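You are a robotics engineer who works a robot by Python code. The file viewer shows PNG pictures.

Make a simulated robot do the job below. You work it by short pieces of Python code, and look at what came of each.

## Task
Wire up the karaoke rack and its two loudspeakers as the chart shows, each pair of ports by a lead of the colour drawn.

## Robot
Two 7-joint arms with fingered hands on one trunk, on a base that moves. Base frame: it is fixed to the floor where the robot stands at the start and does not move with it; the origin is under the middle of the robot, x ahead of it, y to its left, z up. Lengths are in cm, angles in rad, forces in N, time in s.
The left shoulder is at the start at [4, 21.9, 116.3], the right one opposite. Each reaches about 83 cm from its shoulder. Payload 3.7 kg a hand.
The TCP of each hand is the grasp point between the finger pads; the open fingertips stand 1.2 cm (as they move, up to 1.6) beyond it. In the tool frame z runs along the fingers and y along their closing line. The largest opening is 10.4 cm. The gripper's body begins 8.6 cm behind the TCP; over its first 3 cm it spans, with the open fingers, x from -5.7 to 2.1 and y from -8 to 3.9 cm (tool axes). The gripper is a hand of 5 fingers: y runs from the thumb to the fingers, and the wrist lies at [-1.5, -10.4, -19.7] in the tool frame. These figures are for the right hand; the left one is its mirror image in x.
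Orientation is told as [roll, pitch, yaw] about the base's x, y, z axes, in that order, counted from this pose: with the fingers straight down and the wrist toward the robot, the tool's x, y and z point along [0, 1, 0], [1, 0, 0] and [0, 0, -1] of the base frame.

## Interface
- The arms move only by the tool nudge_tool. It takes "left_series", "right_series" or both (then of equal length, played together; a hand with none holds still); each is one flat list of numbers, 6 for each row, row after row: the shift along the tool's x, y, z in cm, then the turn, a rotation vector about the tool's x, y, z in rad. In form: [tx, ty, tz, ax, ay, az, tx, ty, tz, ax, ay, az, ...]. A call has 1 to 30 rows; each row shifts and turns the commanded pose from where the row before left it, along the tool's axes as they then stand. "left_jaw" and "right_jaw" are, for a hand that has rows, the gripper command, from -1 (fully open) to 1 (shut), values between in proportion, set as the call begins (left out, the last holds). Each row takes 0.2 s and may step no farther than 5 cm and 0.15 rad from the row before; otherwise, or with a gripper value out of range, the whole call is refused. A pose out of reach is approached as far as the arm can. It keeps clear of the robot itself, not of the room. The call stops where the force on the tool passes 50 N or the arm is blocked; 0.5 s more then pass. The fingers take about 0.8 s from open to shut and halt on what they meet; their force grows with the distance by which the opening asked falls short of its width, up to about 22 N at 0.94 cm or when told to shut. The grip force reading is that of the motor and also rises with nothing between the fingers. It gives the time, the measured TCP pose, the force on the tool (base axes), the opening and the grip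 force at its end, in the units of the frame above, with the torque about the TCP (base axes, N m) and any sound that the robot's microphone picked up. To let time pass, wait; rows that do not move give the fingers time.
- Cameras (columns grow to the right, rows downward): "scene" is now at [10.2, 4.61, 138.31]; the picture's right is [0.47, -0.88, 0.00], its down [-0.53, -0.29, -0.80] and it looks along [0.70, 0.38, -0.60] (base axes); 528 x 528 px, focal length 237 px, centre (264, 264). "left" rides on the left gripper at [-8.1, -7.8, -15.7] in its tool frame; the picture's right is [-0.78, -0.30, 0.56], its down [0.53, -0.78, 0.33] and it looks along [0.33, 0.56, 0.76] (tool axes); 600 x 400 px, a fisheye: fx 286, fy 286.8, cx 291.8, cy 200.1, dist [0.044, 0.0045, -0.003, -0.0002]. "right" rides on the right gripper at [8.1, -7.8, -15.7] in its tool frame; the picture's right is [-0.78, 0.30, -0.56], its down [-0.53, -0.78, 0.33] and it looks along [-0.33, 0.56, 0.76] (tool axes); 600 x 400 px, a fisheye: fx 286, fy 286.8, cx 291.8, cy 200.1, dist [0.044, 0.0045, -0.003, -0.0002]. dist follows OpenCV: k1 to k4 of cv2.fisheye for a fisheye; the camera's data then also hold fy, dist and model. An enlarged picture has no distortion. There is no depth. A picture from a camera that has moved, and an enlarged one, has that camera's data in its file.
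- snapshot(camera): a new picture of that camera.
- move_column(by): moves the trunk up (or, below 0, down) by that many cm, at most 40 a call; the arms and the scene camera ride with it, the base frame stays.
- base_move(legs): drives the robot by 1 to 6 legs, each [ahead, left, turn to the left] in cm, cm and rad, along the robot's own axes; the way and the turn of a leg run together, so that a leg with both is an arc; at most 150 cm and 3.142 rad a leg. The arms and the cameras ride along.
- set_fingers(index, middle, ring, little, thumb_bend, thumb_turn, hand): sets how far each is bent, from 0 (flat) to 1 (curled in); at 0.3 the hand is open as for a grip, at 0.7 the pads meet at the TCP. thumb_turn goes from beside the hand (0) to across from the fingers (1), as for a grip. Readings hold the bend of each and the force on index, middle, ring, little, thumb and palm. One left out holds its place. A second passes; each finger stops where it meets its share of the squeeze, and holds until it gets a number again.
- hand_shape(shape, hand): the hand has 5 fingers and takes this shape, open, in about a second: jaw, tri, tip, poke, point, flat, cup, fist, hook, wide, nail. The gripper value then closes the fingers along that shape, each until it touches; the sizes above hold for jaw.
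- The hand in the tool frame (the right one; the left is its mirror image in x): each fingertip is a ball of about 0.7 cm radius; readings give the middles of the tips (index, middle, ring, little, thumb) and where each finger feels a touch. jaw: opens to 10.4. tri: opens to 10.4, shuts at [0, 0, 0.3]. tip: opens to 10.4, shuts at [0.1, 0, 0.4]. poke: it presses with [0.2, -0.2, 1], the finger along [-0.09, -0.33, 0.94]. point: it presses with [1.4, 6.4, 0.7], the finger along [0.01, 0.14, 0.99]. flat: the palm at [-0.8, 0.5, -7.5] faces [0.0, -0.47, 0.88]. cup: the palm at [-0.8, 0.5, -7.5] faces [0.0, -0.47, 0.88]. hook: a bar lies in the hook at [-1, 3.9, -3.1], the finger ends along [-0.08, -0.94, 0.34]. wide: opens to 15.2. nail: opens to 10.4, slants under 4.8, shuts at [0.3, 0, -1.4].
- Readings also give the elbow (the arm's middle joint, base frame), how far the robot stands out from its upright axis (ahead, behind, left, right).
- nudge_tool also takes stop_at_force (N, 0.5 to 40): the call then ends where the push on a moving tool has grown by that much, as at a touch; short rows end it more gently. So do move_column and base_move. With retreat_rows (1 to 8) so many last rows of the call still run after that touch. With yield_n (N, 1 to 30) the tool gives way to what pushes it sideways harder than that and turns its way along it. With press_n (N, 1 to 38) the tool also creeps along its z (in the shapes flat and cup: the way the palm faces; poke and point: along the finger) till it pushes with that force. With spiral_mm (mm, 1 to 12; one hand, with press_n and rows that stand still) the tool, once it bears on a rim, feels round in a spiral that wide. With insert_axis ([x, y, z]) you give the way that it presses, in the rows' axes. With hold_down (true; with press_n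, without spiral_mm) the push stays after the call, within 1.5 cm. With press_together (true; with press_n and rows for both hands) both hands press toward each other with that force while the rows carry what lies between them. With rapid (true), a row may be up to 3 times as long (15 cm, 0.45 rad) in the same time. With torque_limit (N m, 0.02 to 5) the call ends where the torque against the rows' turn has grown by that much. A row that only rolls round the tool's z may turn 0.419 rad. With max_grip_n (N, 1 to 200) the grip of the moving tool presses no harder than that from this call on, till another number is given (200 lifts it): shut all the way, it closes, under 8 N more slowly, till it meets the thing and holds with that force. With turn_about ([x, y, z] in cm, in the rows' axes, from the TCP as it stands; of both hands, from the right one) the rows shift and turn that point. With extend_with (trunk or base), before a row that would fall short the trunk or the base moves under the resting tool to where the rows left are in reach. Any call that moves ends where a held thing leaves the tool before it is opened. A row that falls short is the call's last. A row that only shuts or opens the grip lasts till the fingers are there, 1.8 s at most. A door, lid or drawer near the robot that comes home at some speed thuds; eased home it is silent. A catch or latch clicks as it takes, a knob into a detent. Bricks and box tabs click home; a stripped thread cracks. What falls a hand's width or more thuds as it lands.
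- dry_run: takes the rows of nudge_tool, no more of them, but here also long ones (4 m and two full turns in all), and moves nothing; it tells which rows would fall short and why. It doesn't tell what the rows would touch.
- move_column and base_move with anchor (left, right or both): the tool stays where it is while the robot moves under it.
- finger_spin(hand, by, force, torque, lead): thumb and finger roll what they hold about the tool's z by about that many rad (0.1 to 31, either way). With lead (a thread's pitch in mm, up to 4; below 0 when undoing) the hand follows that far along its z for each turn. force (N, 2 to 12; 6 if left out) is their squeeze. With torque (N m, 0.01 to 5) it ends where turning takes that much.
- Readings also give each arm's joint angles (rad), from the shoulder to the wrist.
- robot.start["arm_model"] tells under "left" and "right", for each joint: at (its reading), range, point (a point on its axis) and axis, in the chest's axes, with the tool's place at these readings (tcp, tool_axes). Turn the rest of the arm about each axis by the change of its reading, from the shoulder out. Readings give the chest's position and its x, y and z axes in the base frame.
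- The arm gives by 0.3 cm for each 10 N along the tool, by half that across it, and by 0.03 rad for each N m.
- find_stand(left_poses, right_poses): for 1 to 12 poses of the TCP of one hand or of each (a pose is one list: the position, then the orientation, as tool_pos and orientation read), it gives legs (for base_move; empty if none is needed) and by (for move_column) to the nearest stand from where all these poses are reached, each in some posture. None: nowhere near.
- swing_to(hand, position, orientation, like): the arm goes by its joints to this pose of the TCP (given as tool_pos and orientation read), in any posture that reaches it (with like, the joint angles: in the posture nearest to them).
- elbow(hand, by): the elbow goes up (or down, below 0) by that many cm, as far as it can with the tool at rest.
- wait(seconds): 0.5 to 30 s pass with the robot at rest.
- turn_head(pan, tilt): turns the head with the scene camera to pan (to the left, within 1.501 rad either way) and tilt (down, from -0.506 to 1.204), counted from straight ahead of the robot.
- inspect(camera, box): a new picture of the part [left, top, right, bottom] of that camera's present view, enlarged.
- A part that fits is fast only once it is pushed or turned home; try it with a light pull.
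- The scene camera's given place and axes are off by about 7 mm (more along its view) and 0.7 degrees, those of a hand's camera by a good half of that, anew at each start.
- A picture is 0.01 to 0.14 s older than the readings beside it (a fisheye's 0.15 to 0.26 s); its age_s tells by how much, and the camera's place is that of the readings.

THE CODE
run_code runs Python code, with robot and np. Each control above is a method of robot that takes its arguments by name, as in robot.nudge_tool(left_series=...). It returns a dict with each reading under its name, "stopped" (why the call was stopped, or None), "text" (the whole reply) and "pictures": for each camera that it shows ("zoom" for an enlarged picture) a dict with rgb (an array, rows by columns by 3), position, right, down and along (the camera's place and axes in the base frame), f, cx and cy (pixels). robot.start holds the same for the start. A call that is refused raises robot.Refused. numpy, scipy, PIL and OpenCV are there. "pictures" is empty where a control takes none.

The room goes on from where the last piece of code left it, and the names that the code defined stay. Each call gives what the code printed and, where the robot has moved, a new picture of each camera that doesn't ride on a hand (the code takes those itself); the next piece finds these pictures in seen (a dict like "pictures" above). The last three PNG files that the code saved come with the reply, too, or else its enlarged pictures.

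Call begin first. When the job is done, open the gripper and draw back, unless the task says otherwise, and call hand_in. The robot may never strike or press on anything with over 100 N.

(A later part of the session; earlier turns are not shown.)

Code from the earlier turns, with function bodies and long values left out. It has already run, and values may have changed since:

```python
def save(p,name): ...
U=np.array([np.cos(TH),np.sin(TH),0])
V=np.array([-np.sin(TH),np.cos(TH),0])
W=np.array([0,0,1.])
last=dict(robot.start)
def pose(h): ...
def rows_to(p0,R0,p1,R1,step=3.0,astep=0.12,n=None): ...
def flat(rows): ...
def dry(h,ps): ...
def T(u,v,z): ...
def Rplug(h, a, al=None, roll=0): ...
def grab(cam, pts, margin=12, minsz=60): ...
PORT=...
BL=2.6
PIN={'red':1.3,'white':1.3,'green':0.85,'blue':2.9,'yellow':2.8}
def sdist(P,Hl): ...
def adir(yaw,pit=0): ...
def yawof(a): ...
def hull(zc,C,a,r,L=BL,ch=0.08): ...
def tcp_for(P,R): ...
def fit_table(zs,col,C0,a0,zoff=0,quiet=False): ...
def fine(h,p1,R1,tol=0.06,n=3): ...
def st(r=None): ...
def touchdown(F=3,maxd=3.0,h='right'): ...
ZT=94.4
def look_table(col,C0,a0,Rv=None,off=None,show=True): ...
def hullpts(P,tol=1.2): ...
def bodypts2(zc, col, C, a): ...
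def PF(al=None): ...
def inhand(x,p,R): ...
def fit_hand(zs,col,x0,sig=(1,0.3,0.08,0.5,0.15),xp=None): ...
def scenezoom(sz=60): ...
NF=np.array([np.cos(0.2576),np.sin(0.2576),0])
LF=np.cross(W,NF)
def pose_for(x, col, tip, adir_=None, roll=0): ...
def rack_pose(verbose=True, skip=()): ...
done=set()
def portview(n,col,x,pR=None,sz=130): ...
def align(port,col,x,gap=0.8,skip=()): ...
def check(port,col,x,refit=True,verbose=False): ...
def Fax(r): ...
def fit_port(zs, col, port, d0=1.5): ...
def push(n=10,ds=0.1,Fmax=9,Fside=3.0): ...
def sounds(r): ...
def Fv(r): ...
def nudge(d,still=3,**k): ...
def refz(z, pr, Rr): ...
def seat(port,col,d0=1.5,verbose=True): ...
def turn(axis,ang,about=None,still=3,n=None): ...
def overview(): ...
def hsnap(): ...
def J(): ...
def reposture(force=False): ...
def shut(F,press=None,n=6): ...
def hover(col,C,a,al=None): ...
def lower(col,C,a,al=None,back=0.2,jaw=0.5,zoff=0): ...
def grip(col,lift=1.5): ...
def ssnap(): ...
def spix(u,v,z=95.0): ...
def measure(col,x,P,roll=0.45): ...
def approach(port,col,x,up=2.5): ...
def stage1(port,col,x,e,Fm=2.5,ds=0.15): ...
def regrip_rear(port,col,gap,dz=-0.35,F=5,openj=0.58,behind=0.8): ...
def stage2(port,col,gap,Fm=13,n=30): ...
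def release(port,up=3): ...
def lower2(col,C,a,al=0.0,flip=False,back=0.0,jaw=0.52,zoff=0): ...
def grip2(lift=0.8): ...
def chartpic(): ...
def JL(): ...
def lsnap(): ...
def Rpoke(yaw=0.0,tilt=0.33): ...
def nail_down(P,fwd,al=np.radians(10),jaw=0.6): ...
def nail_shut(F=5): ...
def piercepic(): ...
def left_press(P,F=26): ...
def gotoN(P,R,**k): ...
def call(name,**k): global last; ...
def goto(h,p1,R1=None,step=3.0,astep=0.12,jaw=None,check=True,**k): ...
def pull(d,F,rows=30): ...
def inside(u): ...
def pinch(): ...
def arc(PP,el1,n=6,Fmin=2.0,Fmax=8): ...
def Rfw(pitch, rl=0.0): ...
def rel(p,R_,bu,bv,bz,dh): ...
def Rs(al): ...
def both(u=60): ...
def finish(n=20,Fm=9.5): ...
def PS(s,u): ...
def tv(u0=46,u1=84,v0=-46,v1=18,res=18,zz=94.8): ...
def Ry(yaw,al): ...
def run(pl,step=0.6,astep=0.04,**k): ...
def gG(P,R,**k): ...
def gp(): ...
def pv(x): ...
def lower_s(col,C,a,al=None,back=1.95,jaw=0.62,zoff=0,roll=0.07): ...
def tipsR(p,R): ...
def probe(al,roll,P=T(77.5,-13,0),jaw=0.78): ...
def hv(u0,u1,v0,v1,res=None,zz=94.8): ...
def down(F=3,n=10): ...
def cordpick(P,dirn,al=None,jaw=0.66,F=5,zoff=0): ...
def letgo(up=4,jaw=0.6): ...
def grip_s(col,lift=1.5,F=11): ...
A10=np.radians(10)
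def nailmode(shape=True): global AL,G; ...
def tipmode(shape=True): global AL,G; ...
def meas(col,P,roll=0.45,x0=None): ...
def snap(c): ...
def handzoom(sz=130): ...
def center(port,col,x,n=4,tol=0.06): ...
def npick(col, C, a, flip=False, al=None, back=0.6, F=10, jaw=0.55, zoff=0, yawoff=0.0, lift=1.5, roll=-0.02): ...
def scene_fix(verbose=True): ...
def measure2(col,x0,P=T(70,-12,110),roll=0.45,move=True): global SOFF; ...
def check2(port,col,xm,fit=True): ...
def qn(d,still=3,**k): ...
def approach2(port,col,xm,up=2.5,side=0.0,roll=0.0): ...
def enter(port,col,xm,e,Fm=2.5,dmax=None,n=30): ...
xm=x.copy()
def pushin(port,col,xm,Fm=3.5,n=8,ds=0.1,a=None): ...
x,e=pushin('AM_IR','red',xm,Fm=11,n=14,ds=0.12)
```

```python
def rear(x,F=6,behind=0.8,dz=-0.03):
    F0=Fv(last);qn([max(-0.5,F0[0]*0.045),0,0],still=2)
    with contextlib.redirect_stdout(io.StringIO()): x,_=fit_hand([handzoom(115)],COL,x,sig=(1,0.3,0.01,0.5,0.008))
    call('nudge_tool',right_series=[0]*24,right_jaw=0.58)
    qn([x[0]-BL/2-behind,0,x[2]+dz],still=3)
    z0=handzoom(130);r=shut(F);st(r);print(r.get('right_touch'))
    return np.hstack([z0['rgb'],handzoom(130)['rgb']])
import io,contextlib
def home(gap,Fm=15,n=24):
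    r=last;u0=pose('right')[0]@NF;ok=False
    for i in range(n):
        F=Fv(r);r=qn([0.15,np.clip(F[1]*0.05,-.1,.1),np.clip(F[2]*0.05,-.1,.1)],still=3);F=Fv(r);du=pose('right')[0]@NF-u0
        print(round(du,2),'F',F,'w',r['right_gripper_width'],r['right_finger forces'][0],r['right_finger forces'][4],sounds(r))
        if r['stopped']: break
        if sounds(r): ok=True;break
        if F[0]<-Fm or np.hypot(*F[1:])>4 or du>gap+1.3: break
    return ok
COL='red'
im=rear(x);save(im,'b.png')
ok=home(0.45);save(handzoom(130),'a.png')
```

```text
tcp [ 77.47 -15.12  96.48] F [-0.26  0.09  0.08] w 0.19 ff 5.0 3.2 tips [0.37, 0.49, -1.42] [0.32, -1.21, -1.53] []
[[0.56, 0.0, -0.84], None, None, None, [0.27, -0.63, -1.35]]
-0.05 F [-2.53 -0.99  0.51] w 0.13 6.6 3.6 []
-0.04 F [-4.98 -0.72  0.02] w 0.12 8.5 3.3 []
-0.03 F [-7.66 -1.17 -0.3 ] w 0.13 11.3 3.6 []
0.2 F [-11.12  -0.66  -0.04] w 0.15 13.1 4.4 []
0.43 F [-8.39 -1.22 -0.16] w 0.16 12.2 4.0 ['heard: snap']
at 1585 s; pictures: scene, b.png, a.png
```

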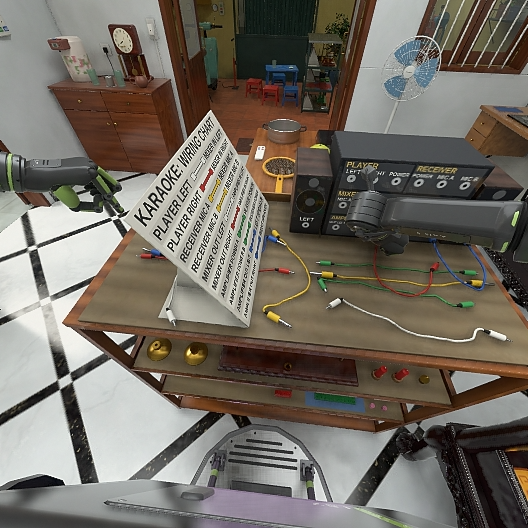

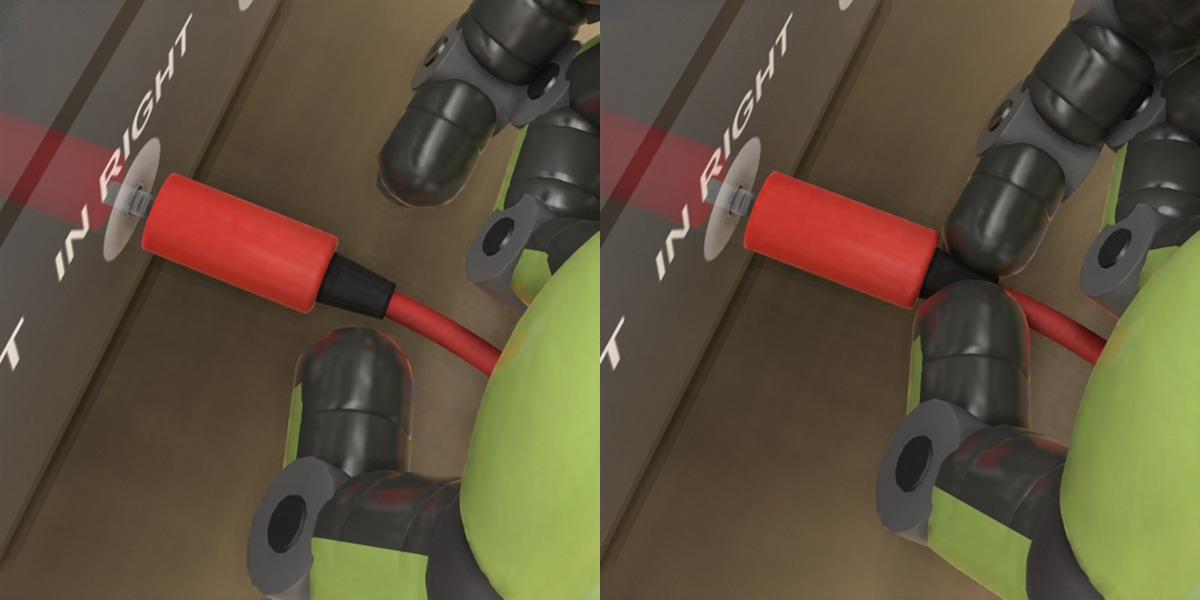

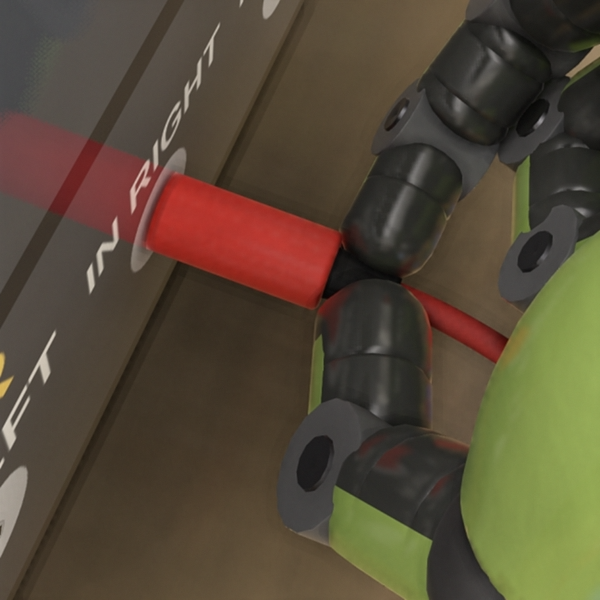

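```python
def finish_plug(port,test=True):
    r=qn([0.12,0,0]);print('home F',Fv(r),sounds(r))
    F=Fv(r);r=qn([max(-0.8,F[0]*0.045),0,0]);
    if test:
        for i in range(6):
            r=qn([-0.1,0,0]);F=Fv(r)
            if F[0]>2.0 or sounds(r): break
        print('pull',F,sounds(r))
        qn([min(0.3,F[0]*0.05),0,0],still=1)
    call('nudge_tool',right_series=[0]*24,right_jaw=0.58)
    z=handzoom(130)
    qn([-1.0,0,3],still=0);done.add(port);return z
z=finish_plug('AM_IR');save(z,'b.png')
gG(T(68,-12,108),Rplug('right',adir(0.9)));gG(T(62,2,116),Rplug('right',adir(1.2),0.3));call('wait',seconds=0.5)
gG(T(62,-36,122),Rplug('right',adir(1.0),0.5));call('wait',seconds=0.5)
save(tv(),'a.png');J()
```

```text
home F [-10.16  -0.21  -0.01] []
pull [3.99 0.14 0.17] []
q [2.246, 1.58, -1.693, 1.806, -1.63, 1.33, -2.162] elbow [ 22.9  -43.94 121.63]
at 1603 s; pictures: scene, b.png, a.png
```

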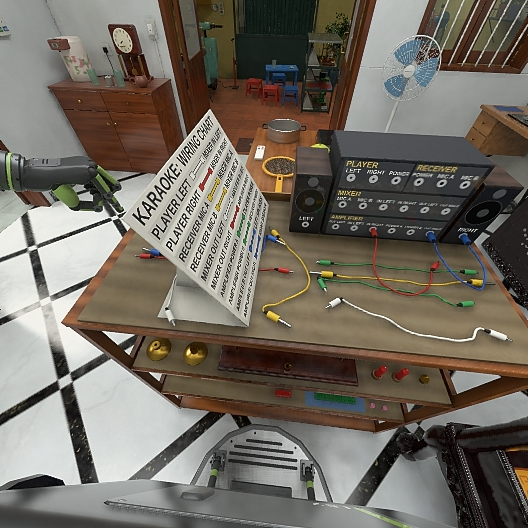

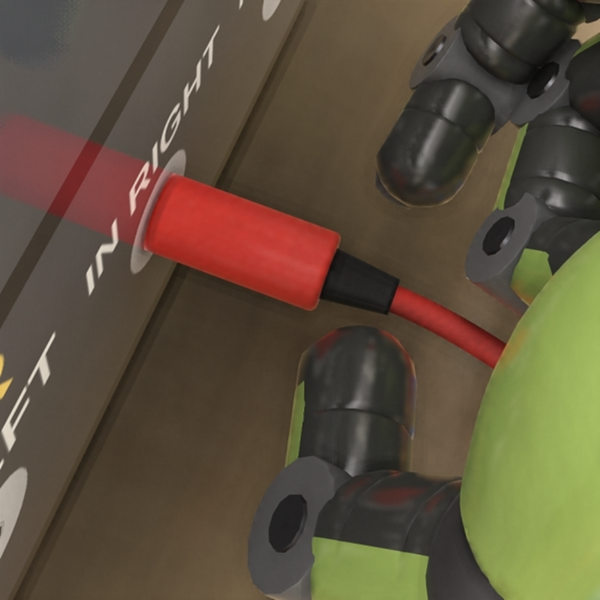

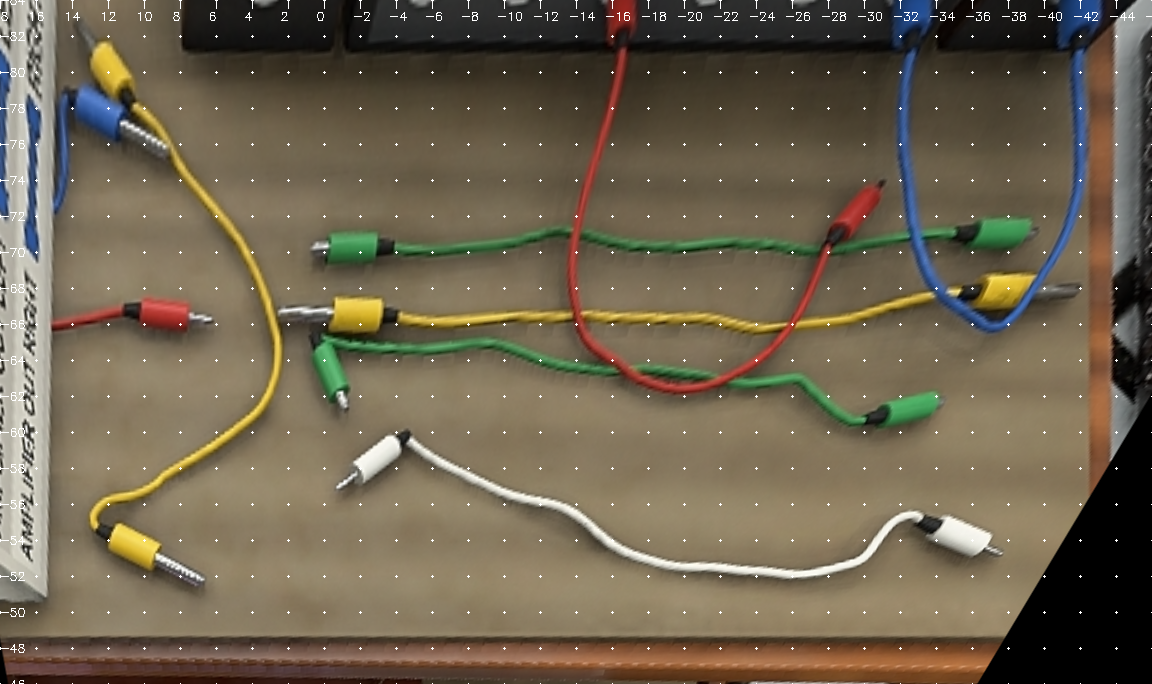

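```python
gG(T(67,-22,106),Rplug('right',adir(0.3),0.4));gG(T(64,-31,103),Rplug('right',adir(0.2),0.25));call('wait',seconds=0.5);J()
save(hv(60,82,-42,-14),'a.png');save(grab('scene',[T(60,-20,94.4),T(82,-42,100),T(60,-42,94.4),T(82,-20,100)]),'b.png')
```

```text
q [1.965, 1.208, -2.073, 2.021, -2.161, 1.587, -0.859] elbow [ 33.76 -41.08 125.04]
at 1608 s; pictures: scene, a.png, b.png
```

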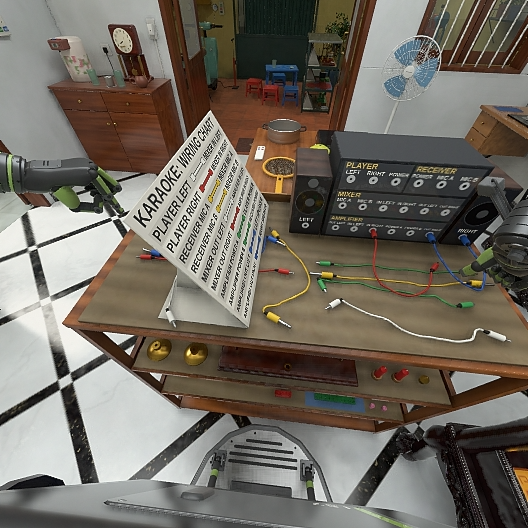

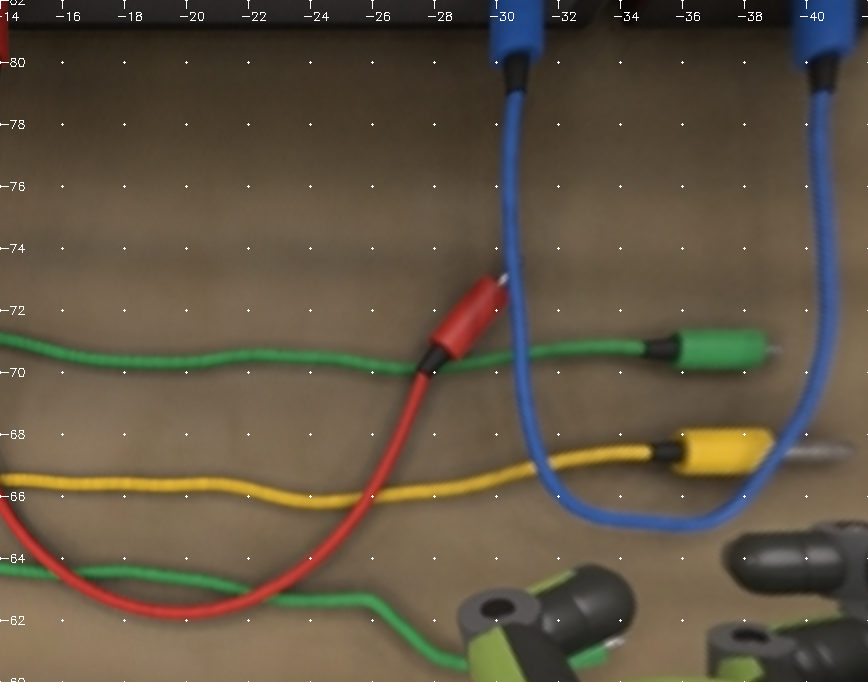

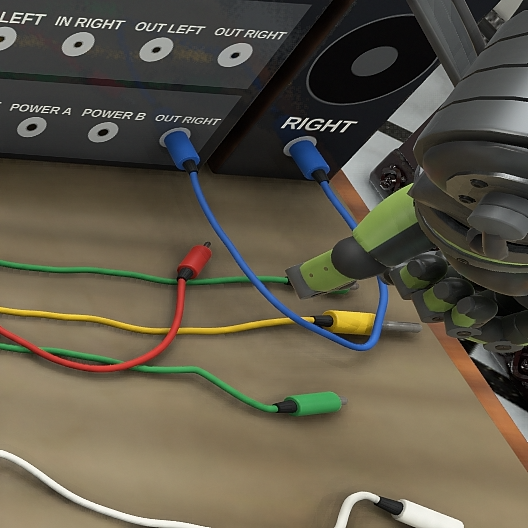

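```python
def cordpick(P,dirn,al=A10,jaw=0.68,F=6,zoff=0,lift=1.2):
    R=Rplug('right',dirn,al,roll=-0.02);P=np.array(P,float);P[2]=ZT+0.75+zoff
    d=dry('right',[(tcp_for(P,R)+5*W,R),(tcp_for(P,R),R)])
    if not d['text'].startswith('every'): print(d['text'][:500]);raise RuntimeError('dry')
    gG(P+5*W,R,jaw=jaw,astep=0.1);gG(P+1.5*W,R,step=0.8,stop_at_force=4,check=False);call('nudge_tool',right_series=[0]*18)
    gG(P+0.2*W,R,step=0.4,stop_at_force=2.5,check=False);z0=handzoom(130)
    down(3,8);r=shut(F,3.5);st(r);print(r.get('right_touch'))
    goto('right',pose('right')[0]+lift*W,step=0.4);r=call('wait',seconds=0.5);st(r);print(r.get('right_touch'))
    return np.hstack([z0['rgb'],handzoom(130)['rgb']])
im=cordpick(T(68.3,-27.0,0),adir(-0.1));save(im,'a.png')
```

```text
tcp [ 68.02 -27.33  93.7 ] F [-0.69 -1.24  3.2 ] w 0.01 ff 0.0 1.3 tips [0.44, 0.29, -1.41] [0.33, -1.15, -1.53] []
[None, None, None, None, [-0.1, -0.79, -0.76]]
tcp [ 68.16 -27.22  94.69] F [ 0.18 -0.05 -0.09] w 0.01 ff 0.1 0.0 tips [0.44, 0.29, -1.41] [0.26, -1.24, -1.48] []
None
at 1620 s; pictures: scene, a.png
```

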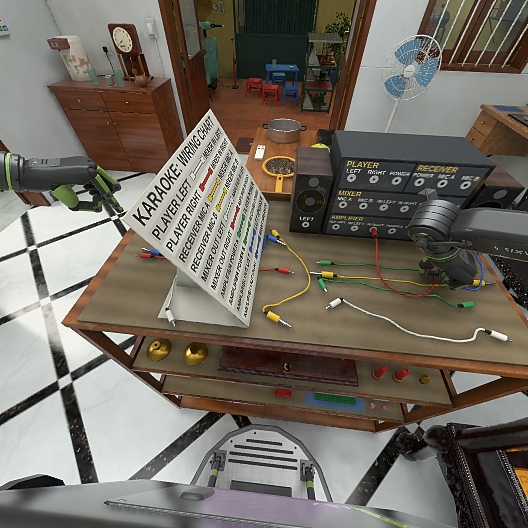

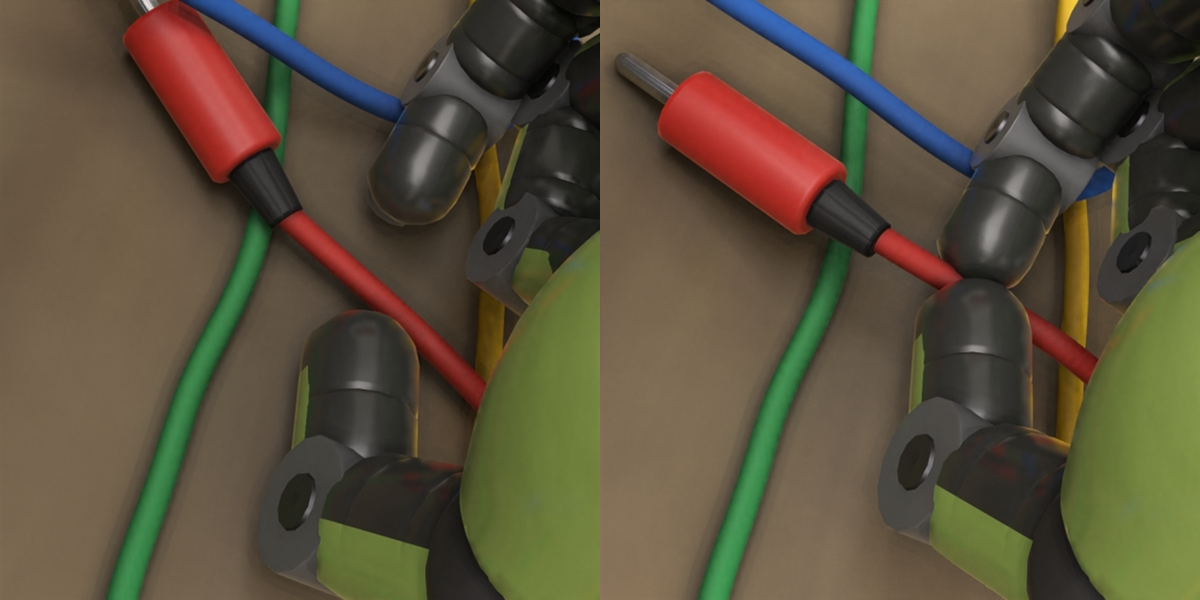

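```python
R=Rplug('right',adir(0.35),A10,roll=-0.02)
gG(T(69.5,-24,96.6),R,step=0.6);gG(T(71.6,-22.5,96.4),R,step=0.6);z=handzoom(150)
letgo(jaw=0.62)
gG(T(70,-25,102),Rplug('right',adir(0.2)),jaw=0.55);call('wait',seconds=0.5)
save(z,'b.png');save(hv(62,82,-34,-10),'a.png')
```

```text
STOPPED nudge_tool stopped in row 5 (right hand): the force on the tool changed by as much as was asked; the commanded pose now l
at 1629 s; pictures: scene, b.png, a.png
```

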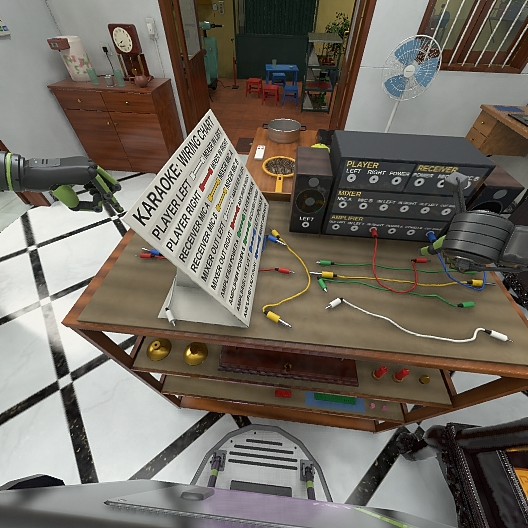

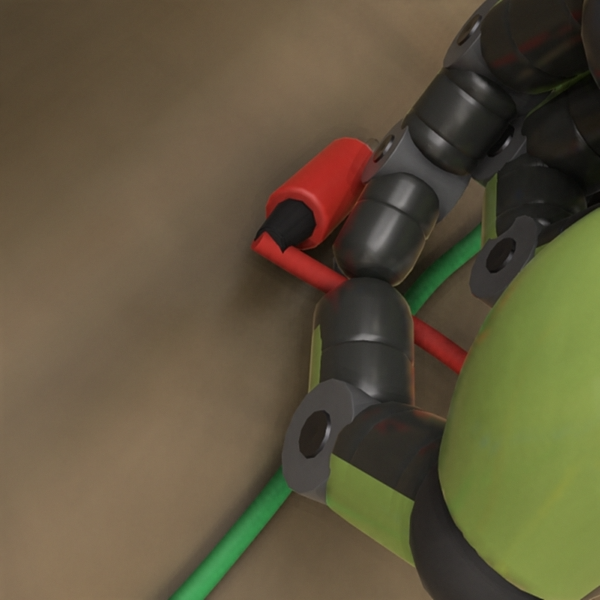

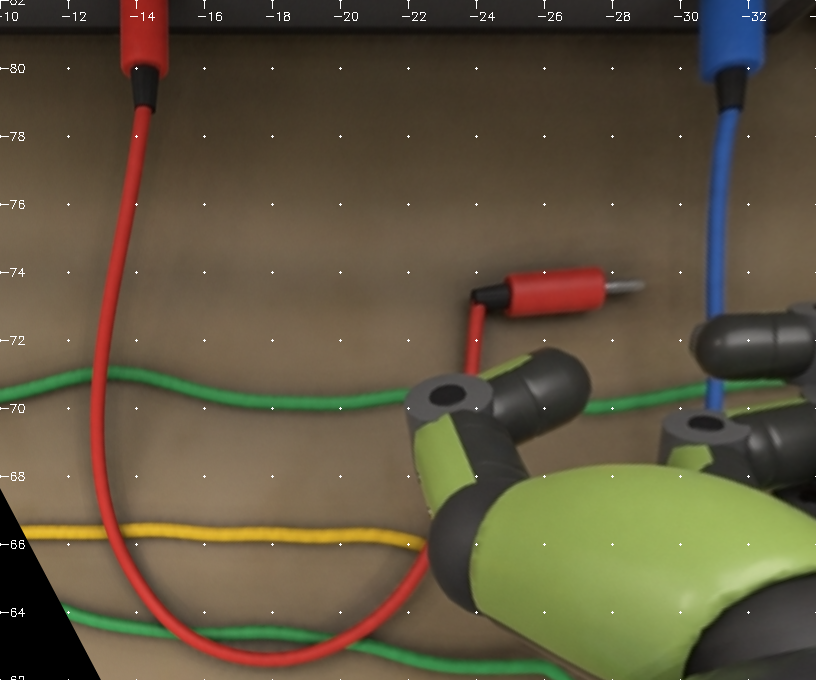

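```python
def sweep(pts,yaw=0.0,al=np.radians(25),h=1.0,up=3):
    R=Rplug('right',adir(yaw),al,roll=-0.02)
    P=[T(u,v,ZT+h) for u,v in pts]
    d=dry('right',[(tcp_for(P[0],R)+4*W,R)]+[(tcp_for(q,R),R) for q in P])
    if not d['text'].startswith('every'): print(d['text'][:500]);raise RuntimeError('dry')
    gG(P[0]+4*W,R,astep=0.1);shut(3,n=4);r=gG(P[0],R,step=0.5,stop_at_force=2.5,check=False)
    for q in P[1:]:
        r=gG(q,R,step=0.4,stop_at_force=4,check=False)
        if r['stopped']: break
    goto('right',pose('right')[0]+up*W,step=1.0)
sweep([(71.5,-27.6),(73.5,-28.0),(75.3,-27.3),(76.4,-26.2)],yaw=0.2)
gG(T(70,-26,102),Rplug('right',adir(0.2)),jaw=0.55);call('wait',seconds=0.5);save(hv(62,82,-34,-10),'a.png')
```

```text
at 1642 s; pictures: scene, a.png
```

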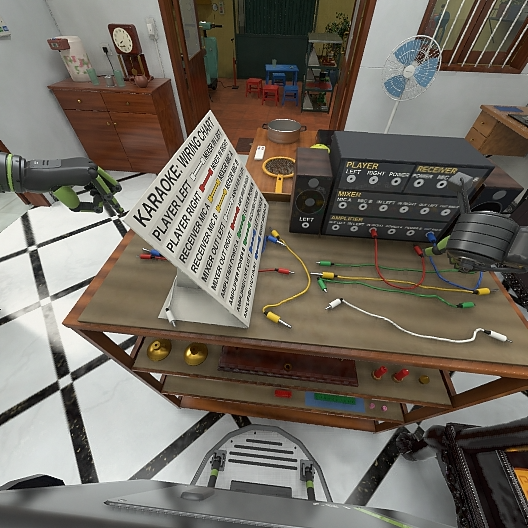

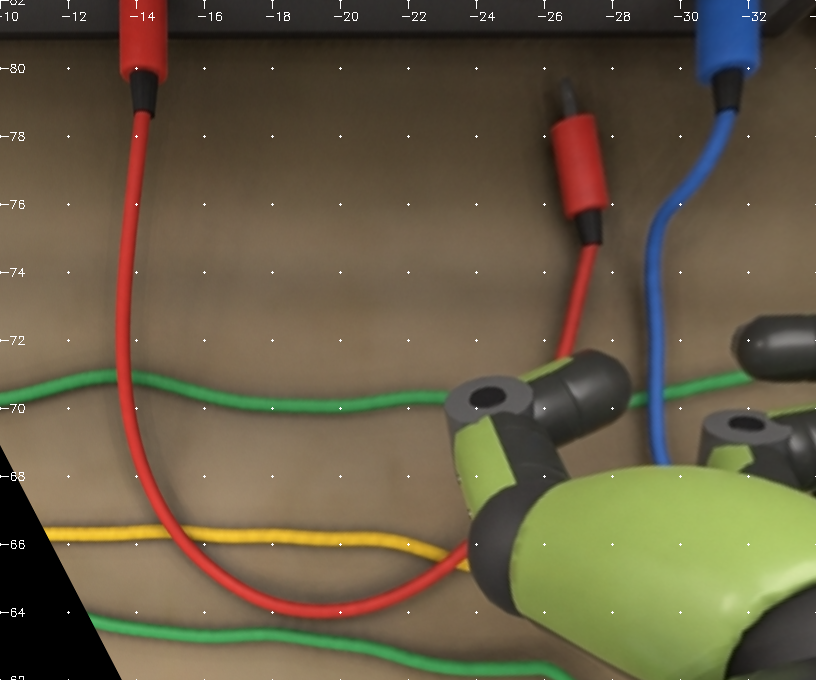

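```python
gG(T(64,-30,103),Rplug('right',adir(0.2),0.3),jaw=0.68);call('wait',seconds=0.5);save(hv(60,82,-42,-14),'b.png')
im=cordpick(T(68.2,-25.0,0),adir(-0.25));save(im,'a.png')
```

```text
tcp [ 68.22 -25.22  93.55] F [ 0.23 -0.47  2.93] w 0.01 ff 0.9 1.8 tips [0.4, 0.16, -1.45] [0.28, -1.21, -1.57] []
[[0.14, 0.37, -0.79], None, None, None, [-0.25, -1.17, -0.92]]
tcp [ 68.16 -25.18  94.69] F [-0.19  0.23  0.34] w 0.01 ff 0.0 0.1 tips [0.43, 0.36, -1.25] [0.23, -1.15, -1.5] []
None
at 1654 s; pictures: scene, b.png, a.png
```

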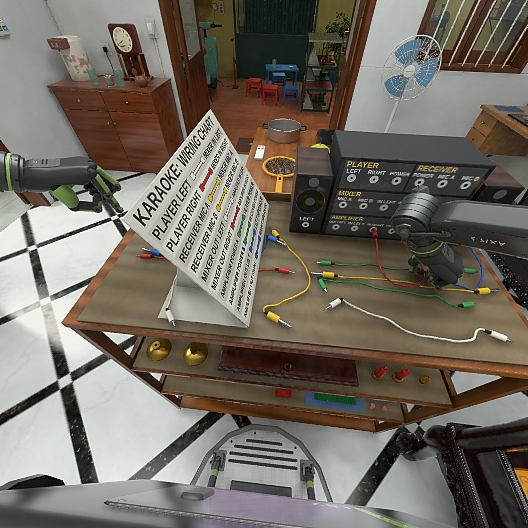

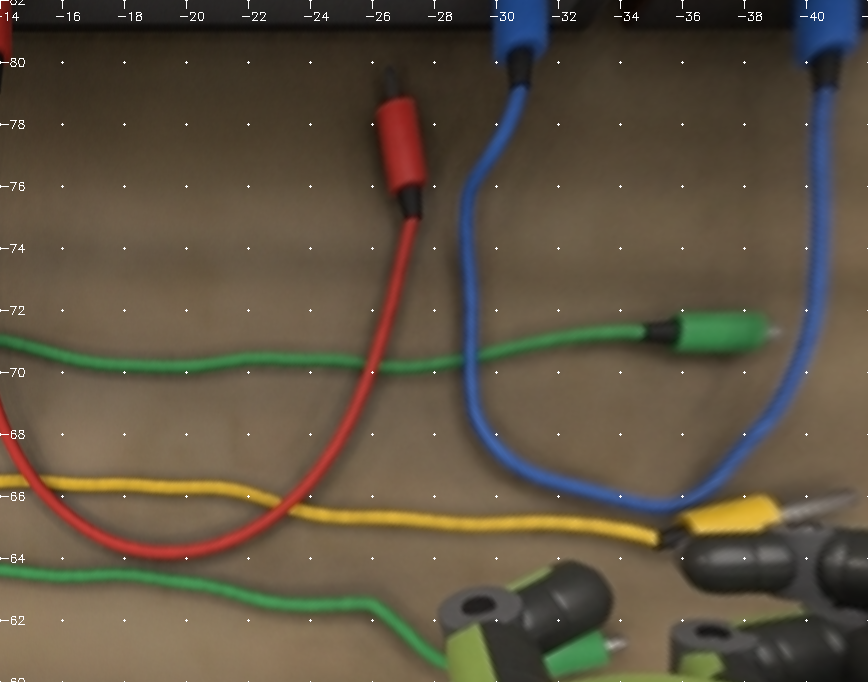

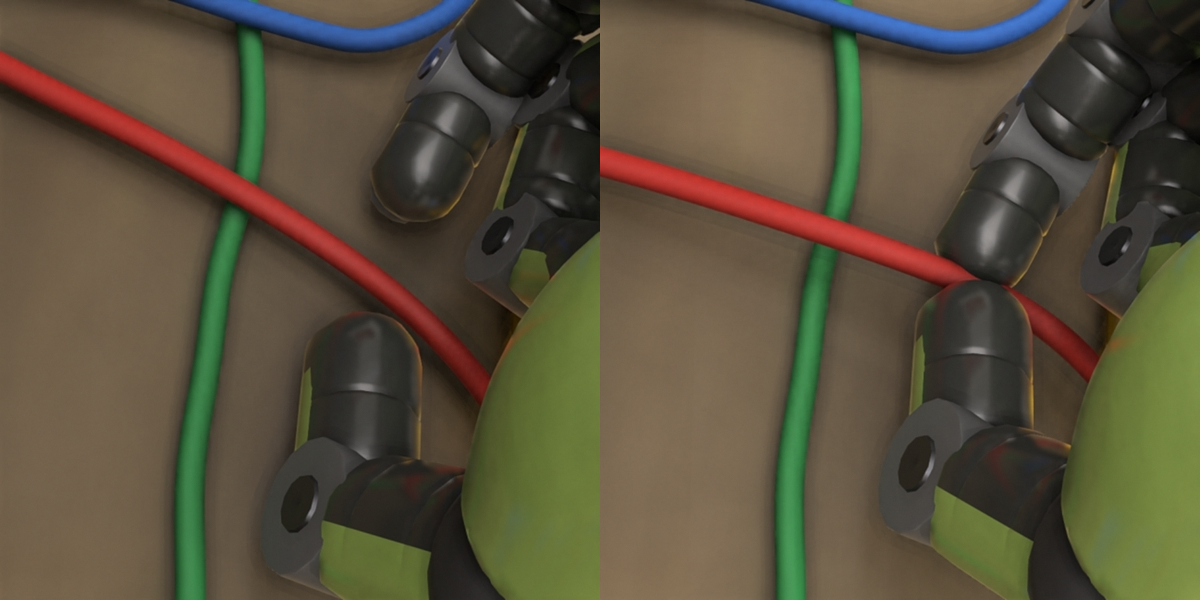

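```python
R=Rplug('right',adir(-0.1),A10,roll=-0.02)
gG(T(69,-18.5,96.6),R,step=0.5);gG(T(66.3,-20.5,96.4),Rplug('right',adir(-0.1),A10,roll=-0.02),step=0.4);call('wait',seconds=0.5)
save(hv(62,82,-32,-10),'a.png')
```

```text
at 1660 s; pictures: scene, a.png
```

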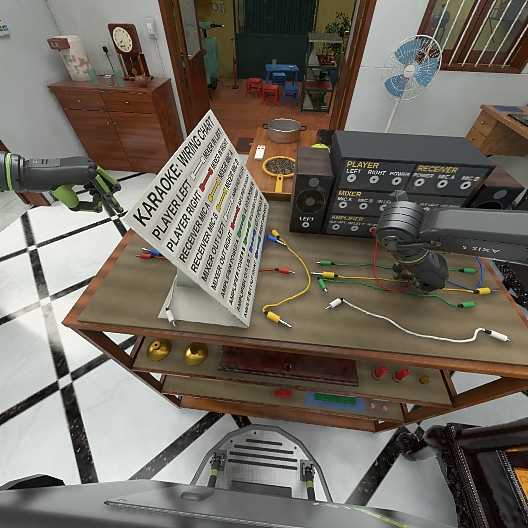

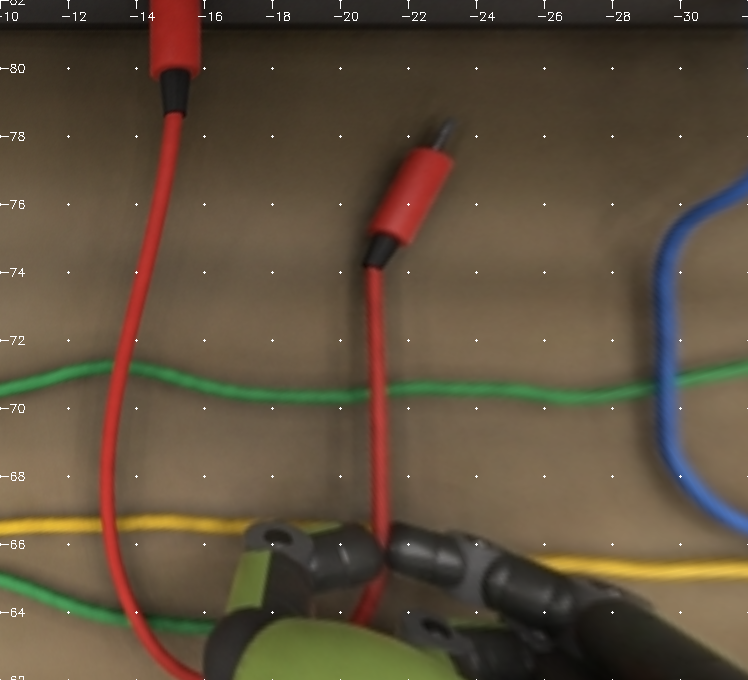

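```python
gG(T(66.3,-20.5,95.7),pose('right')[1],step=0.4,stop_at_force=2,check=False)
call('nudge_tool',right_series=[0]*24,right_jaw=0.7);goto('right',pose('right')[0]+4*W,step=1)
gG(T(71,-26,102),Rplug('right',adir(0.0)),jaw=0.55);call('wait',seconds=0.5);save(hv(62,82,-34,-10),'a.png')
```

```text
at 1666 s; pictures: scene, a.png
```

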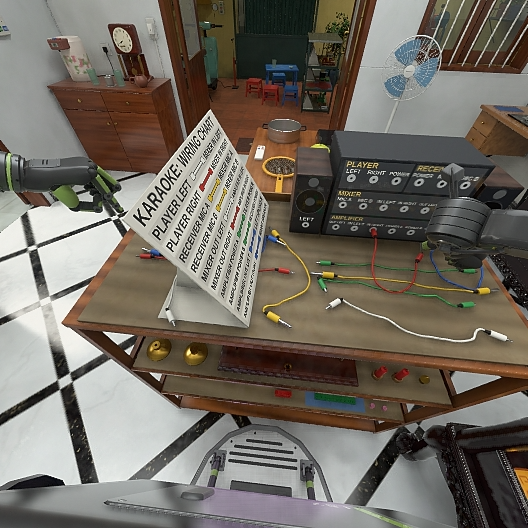

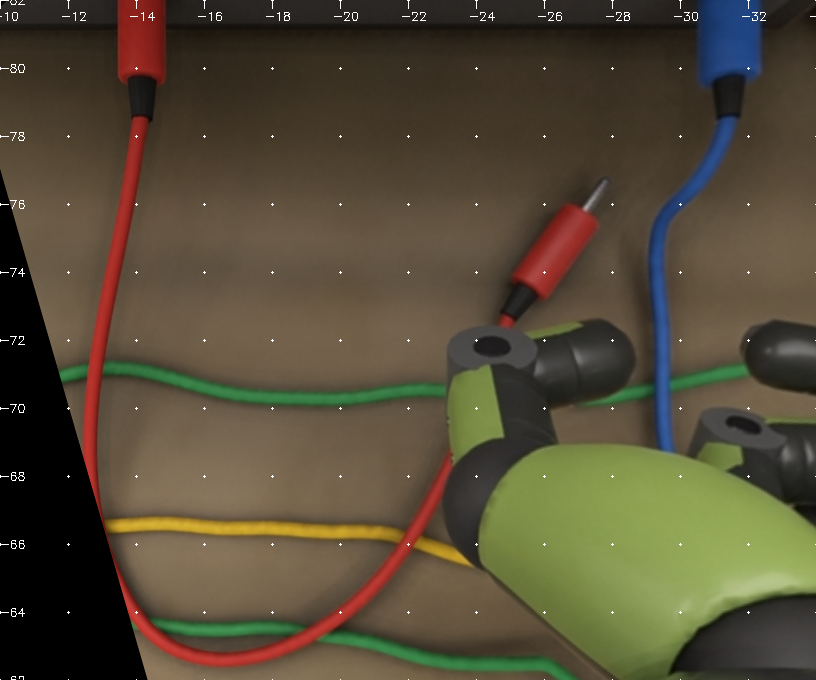

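```python
im=npick('red',T(74.5,-26.3,95),adir(-0.63),yawoff=0.15,jaw=0.6,back=0.7);save(im,'a.png');J()
```

```text
red C [ 75.97 -27.45  95.  ] yaw -0.619 medres 0.015
red C [ 75.15 -26.04  95.  ] yaw 18.275 medres 0.04
down [95.28 95.32] [0.0, 0.0, 0.1, 0.0, 0.0, 0.1]
tcp [ 74.65 -26.12  93.9 ] F [-0.26 -1.3   3.44] w 0.61 ff 4.3 4.7 tips [0.39, 0.9, -1.36] [0.26, -1.34, -1.49] []
[[0.3, 0.43, -1.19], None, None, None, [0.23, -0.7, -1.39]]
tcp [ 74.67 -26.11  93.91] F [-0.23 -0.74  3.66] w 0.56 ff 9.5 9.2 tips [0.44, 0.76, -1.43] [0.3, -1.28, -1.64] []
[[0.3, 0.44, -1.05], None, None, None, [0.23, -0.72, -1.15]]
tcp [ 74.81 -26.07  95.17] F [ 0.12 -0.24  0.03] w 0.52 ff 5.5 5.3 tips [0.43, 0.81, -1.34] [0.22, -1.31, -1.46] []
[[0.32, 0.38, -1.04], None, None, None, [0.23, -0.66, -1.09]]
q [1.632, 0.635, -1.993, 1.459, -2.124, 1.731, -0.094] elbow [ 48.04 -29.68 121.96]
at 1679 s; pictures: scene, a.png
```

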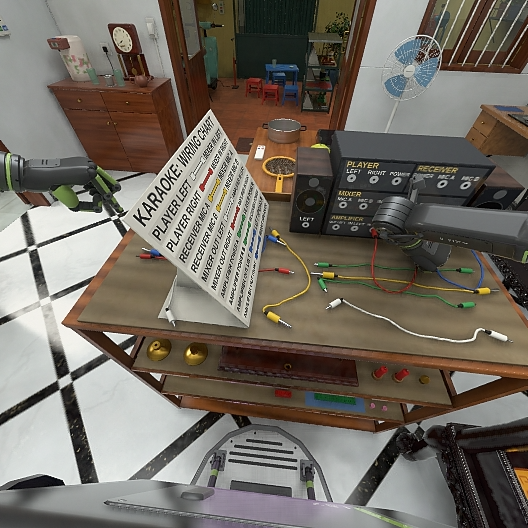

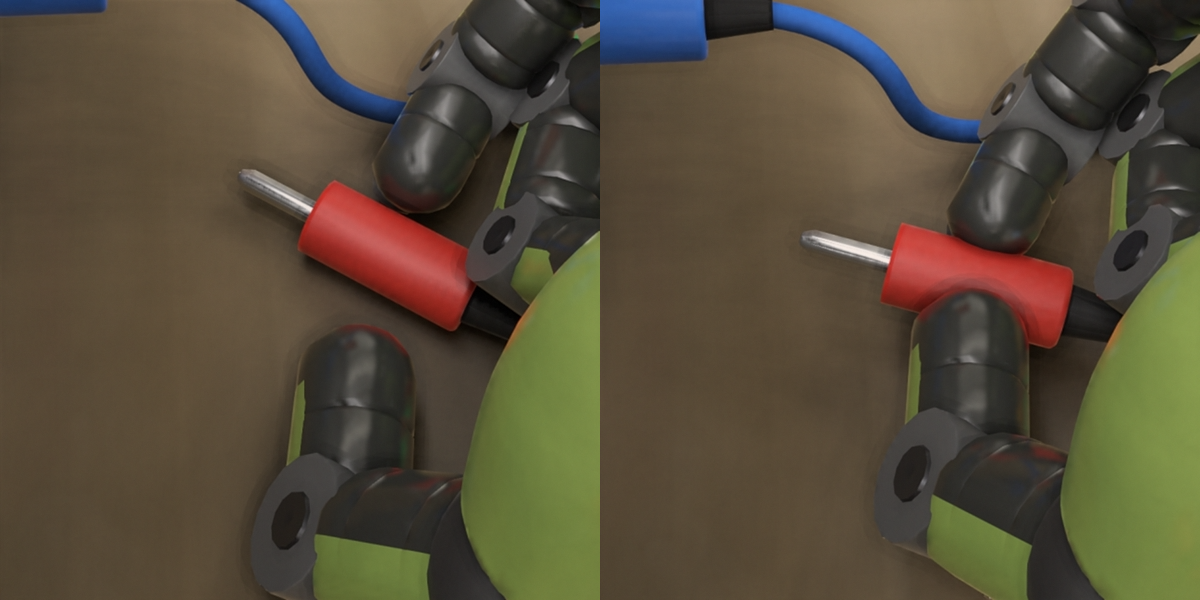

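```python
gG(gp()+5*W-4*U+2*V,Rplug('right',adir(0.1)),step=0.8,astep=0.06)
x,im=measure2('red',np.array([0.15,0,-0.3,0.05,0]),P=T(70,-18,109));save(im,'b.png');print(last.get('right_touch'));xm=x.copy()
x,e=approach2('MX_OR','red',xm)
save(handzoom(130),'a.png')
```

```text
tcp [ 70.04 -17.75 107.78] F [ 0.08  0.07 -0.04] w 0.45 ff 6.7 6.3 tips [0.43, 0.81, -1.34] [0.32, -1.27, -1.45] []
rings ['PL_L', 'PL_R', 'PL_P', 'RC_P', 'RC_A', 'RC_B', 'MX_A', 'MX_B', 'MX_IL', 'MX_IR', 'MX_OL', 'MX_OR', 'AM_OL', 'AM_IL', 'AM_PA', 'AM_PB', 'SP_L'] shift [0.02 0.13 0.  ] rot [-0.0009, -0.0005, -0.0011] res 0.005
scene rings 15 shift [-0.06  0.19 -0.05] rot [-0.0015, 0.0, -0.002] res 0.005
in hand [0.176, 0.15, -0.105, 0.091, 0.126, 0.0, -0.0]
in hand [0.162, 0.136, -0.13, 0.058, 0.065, 0.0, 0.0, 0.1, -0.207]
in hand [0.149, 0.017, -0.354, 0.053, 0.061, 0.0, 0.0, -0.006, -0.006]
[[0.49, 0.4, -1.0], None, None, None, [0.34, -0.78, -1.14]]
tip-port [-0.56 -0.29  0.05] dir [-0.03  0.  ] dx [ 0.04  0.03 -0.03]
tip-port [-0.53  0.01  0.07] dir [-0.02  0.  ] dx [ 0.04  0.03 -0.02]
tip-port [-0.65  0.11 -0.05] dir [-0.03  0.  ] dx [ 0.04  0.02 -0.03]
tip-port [-0.46 -0.09 -0.01] dir [-0.03  0.01] dx [ 0.04  0.03 -0.03]
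q [1.88, 0.824, -2.04, 1.534, -2.129, 1.508, -0.599] elbow [ 43.57 -34.32 127.17]
tcp [ 77.72 -29.79 104.2 ] F [ 0.13  0.21 -0.12] w 0.44 ff 6.6 6.3 tips [0.43, 0.81, -1.34] [0.32, -1.3, -1.51] []
at 1697 s; pictures: scene, b.png, a.png
```

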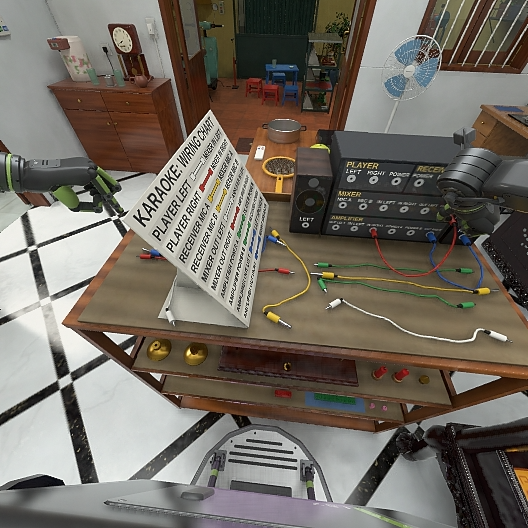

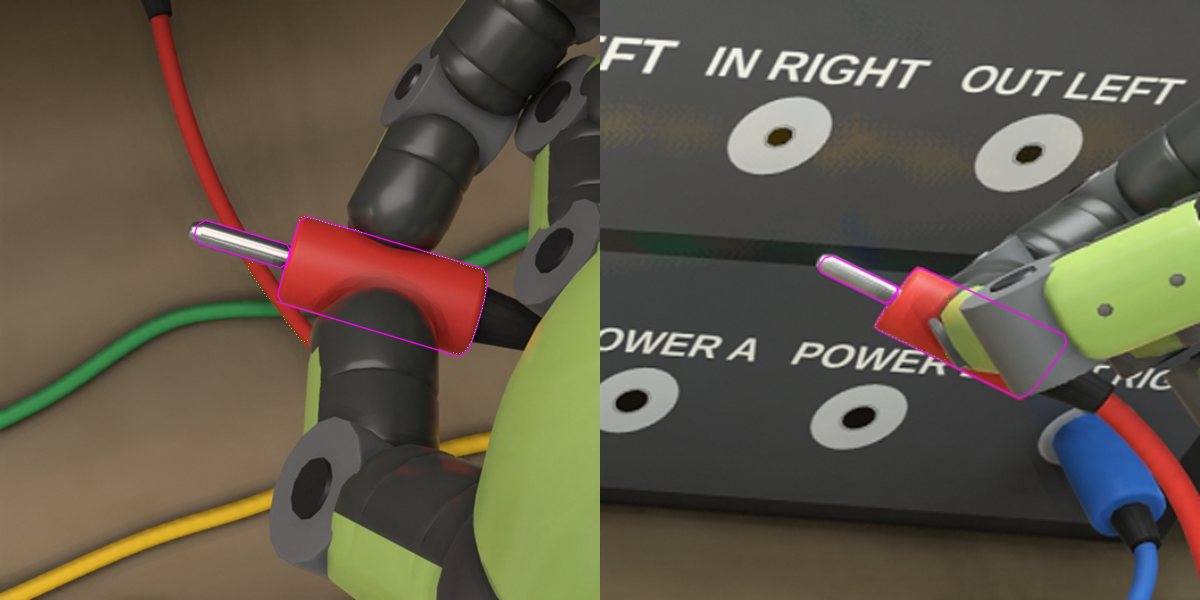

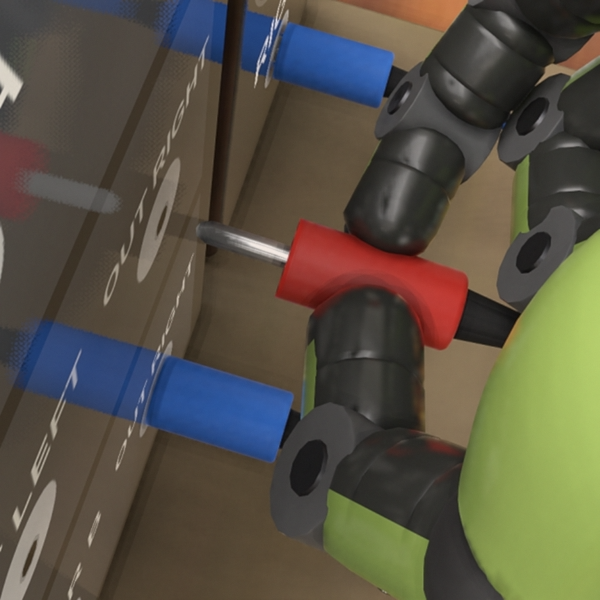

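```python
x,e=enter('MX_OR','red',xm,e)
save(handzoom(120),'a.png')
```

```text
F [-0.13  0.05 -0.02] w 0.44 6.4 [] tip-port [-0.47  0.01  0.14] dir [-0.03  0.  ] dx [ 0.04  0.02 -0.03]
F [ 0.18 -0.11 -0.11] w 0.44 6.5 [] tip-port [ 0.02  0.02 -0.01] dir [-0.03  0.  ] dx [ 0.04  0.03 -0.03]
F [-0.16  0.01 -0.43] w 0.44 6.7 [] tip-port [ 0.18 -0.05 -0.12] dir [-0.02  0.  ] dx [ 0.03  0.02 -0.02]
F [-0.5  -0.2  -0.17] w 0.44 7.5 [] tip-port [ 0.26 -0.07 -0.09] dir [-0.03  0.  ] dx [ 0.03  0.03 -0.03]
F [-1.11 -0.53 -0.3 ] w 0.44 7.7 [] tip-port [ 0.41 -0.04 -0.12] dir [-0.04  0.01] dx [ 0.03  0.01 -0.04]
F [-1.59 -0.38 -0.81] w 0.38 8.6 [] tip-port [ 0.44 -0.14 -0.1 ] dir [-0.06  0.  ] dx [-0.    0.04 -0.06]
F [-2.54  0.26 -0.17] w 0.41 8.7 [] tip-port [ 0.49 -0.08 -0.04] dir [-0.04  0.01] dx [-0.03  0.03 -0.04]
at 1703 s; pictures: scene, a.png
```

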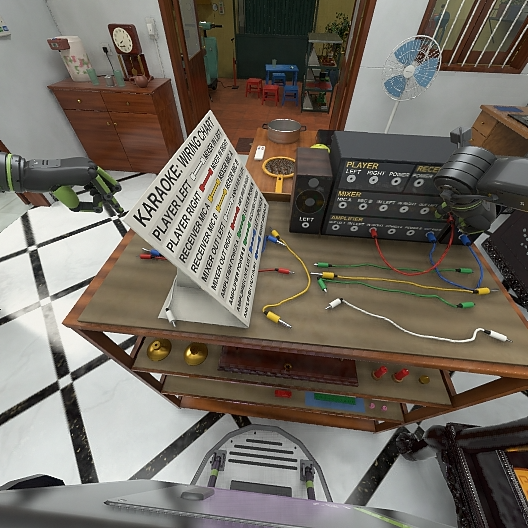

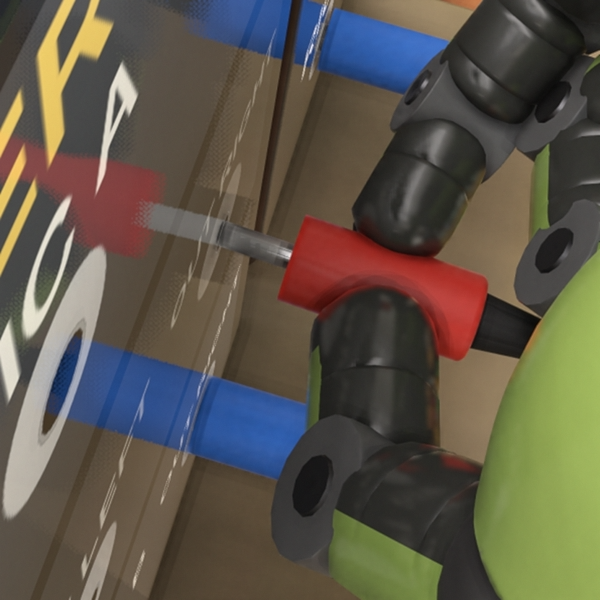

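```python
def pushin2(col,xm,Fm=6.5,n=14,ds=0.12):
    x=xm
    for i in range(n):
        F=Fv(last);lat=np.clip(F[1:]*0.05,-.08,.08)
        r=qn([ds,lat[0],lat[1]]);F=Fv(r)
        with contextlib.redirect_stdout(io.StringIO()): x,_=fit_hand([handzoom(115)],col,x,sig=(1,0.3,0.01,0.5,0.008),xp=xm)
        print('F',F,'w',r['right_gripper_width'],r['right_finger forces'][0],sounds(r),'dx',np.round((x-xm)[[0,1,3]],2))
        if r['stopped'] or F[0]<-Fm or sounds(r) or abs(x[0]-xm[0])>0.35: break
    return x
x=pushin2('red',xm);z=handzoom(120)
save(z,'a.png')
```

```text
F [-2.93  0.12 -0.27] w 0.41 8.8 [] dx [-0.05  0.03 -0.05]
F [-3.94 -0.13 -0.53] w 0.42 9.2 [] dx [-0.07  0.03 -0.07]
F [-4.23 -0.15  0.09] w 0.42 9.2 [] dx [-0.08  0.03 -0.07]
F [-4.59 -0.01 -0.02] w 0.42 9.7 [] dx [-0.08  0.02 -0.04]
F [-5.92 -0.4   0.62] w 0.46 10.5 [] dx [-0.1  -0.   -0.02]
F [-6.7  -1.32  0.58] w 0.5 10.7 [] dx [-0.12 -0.01 -0.01]
at 1709 s; pictures: scene, a.png
```

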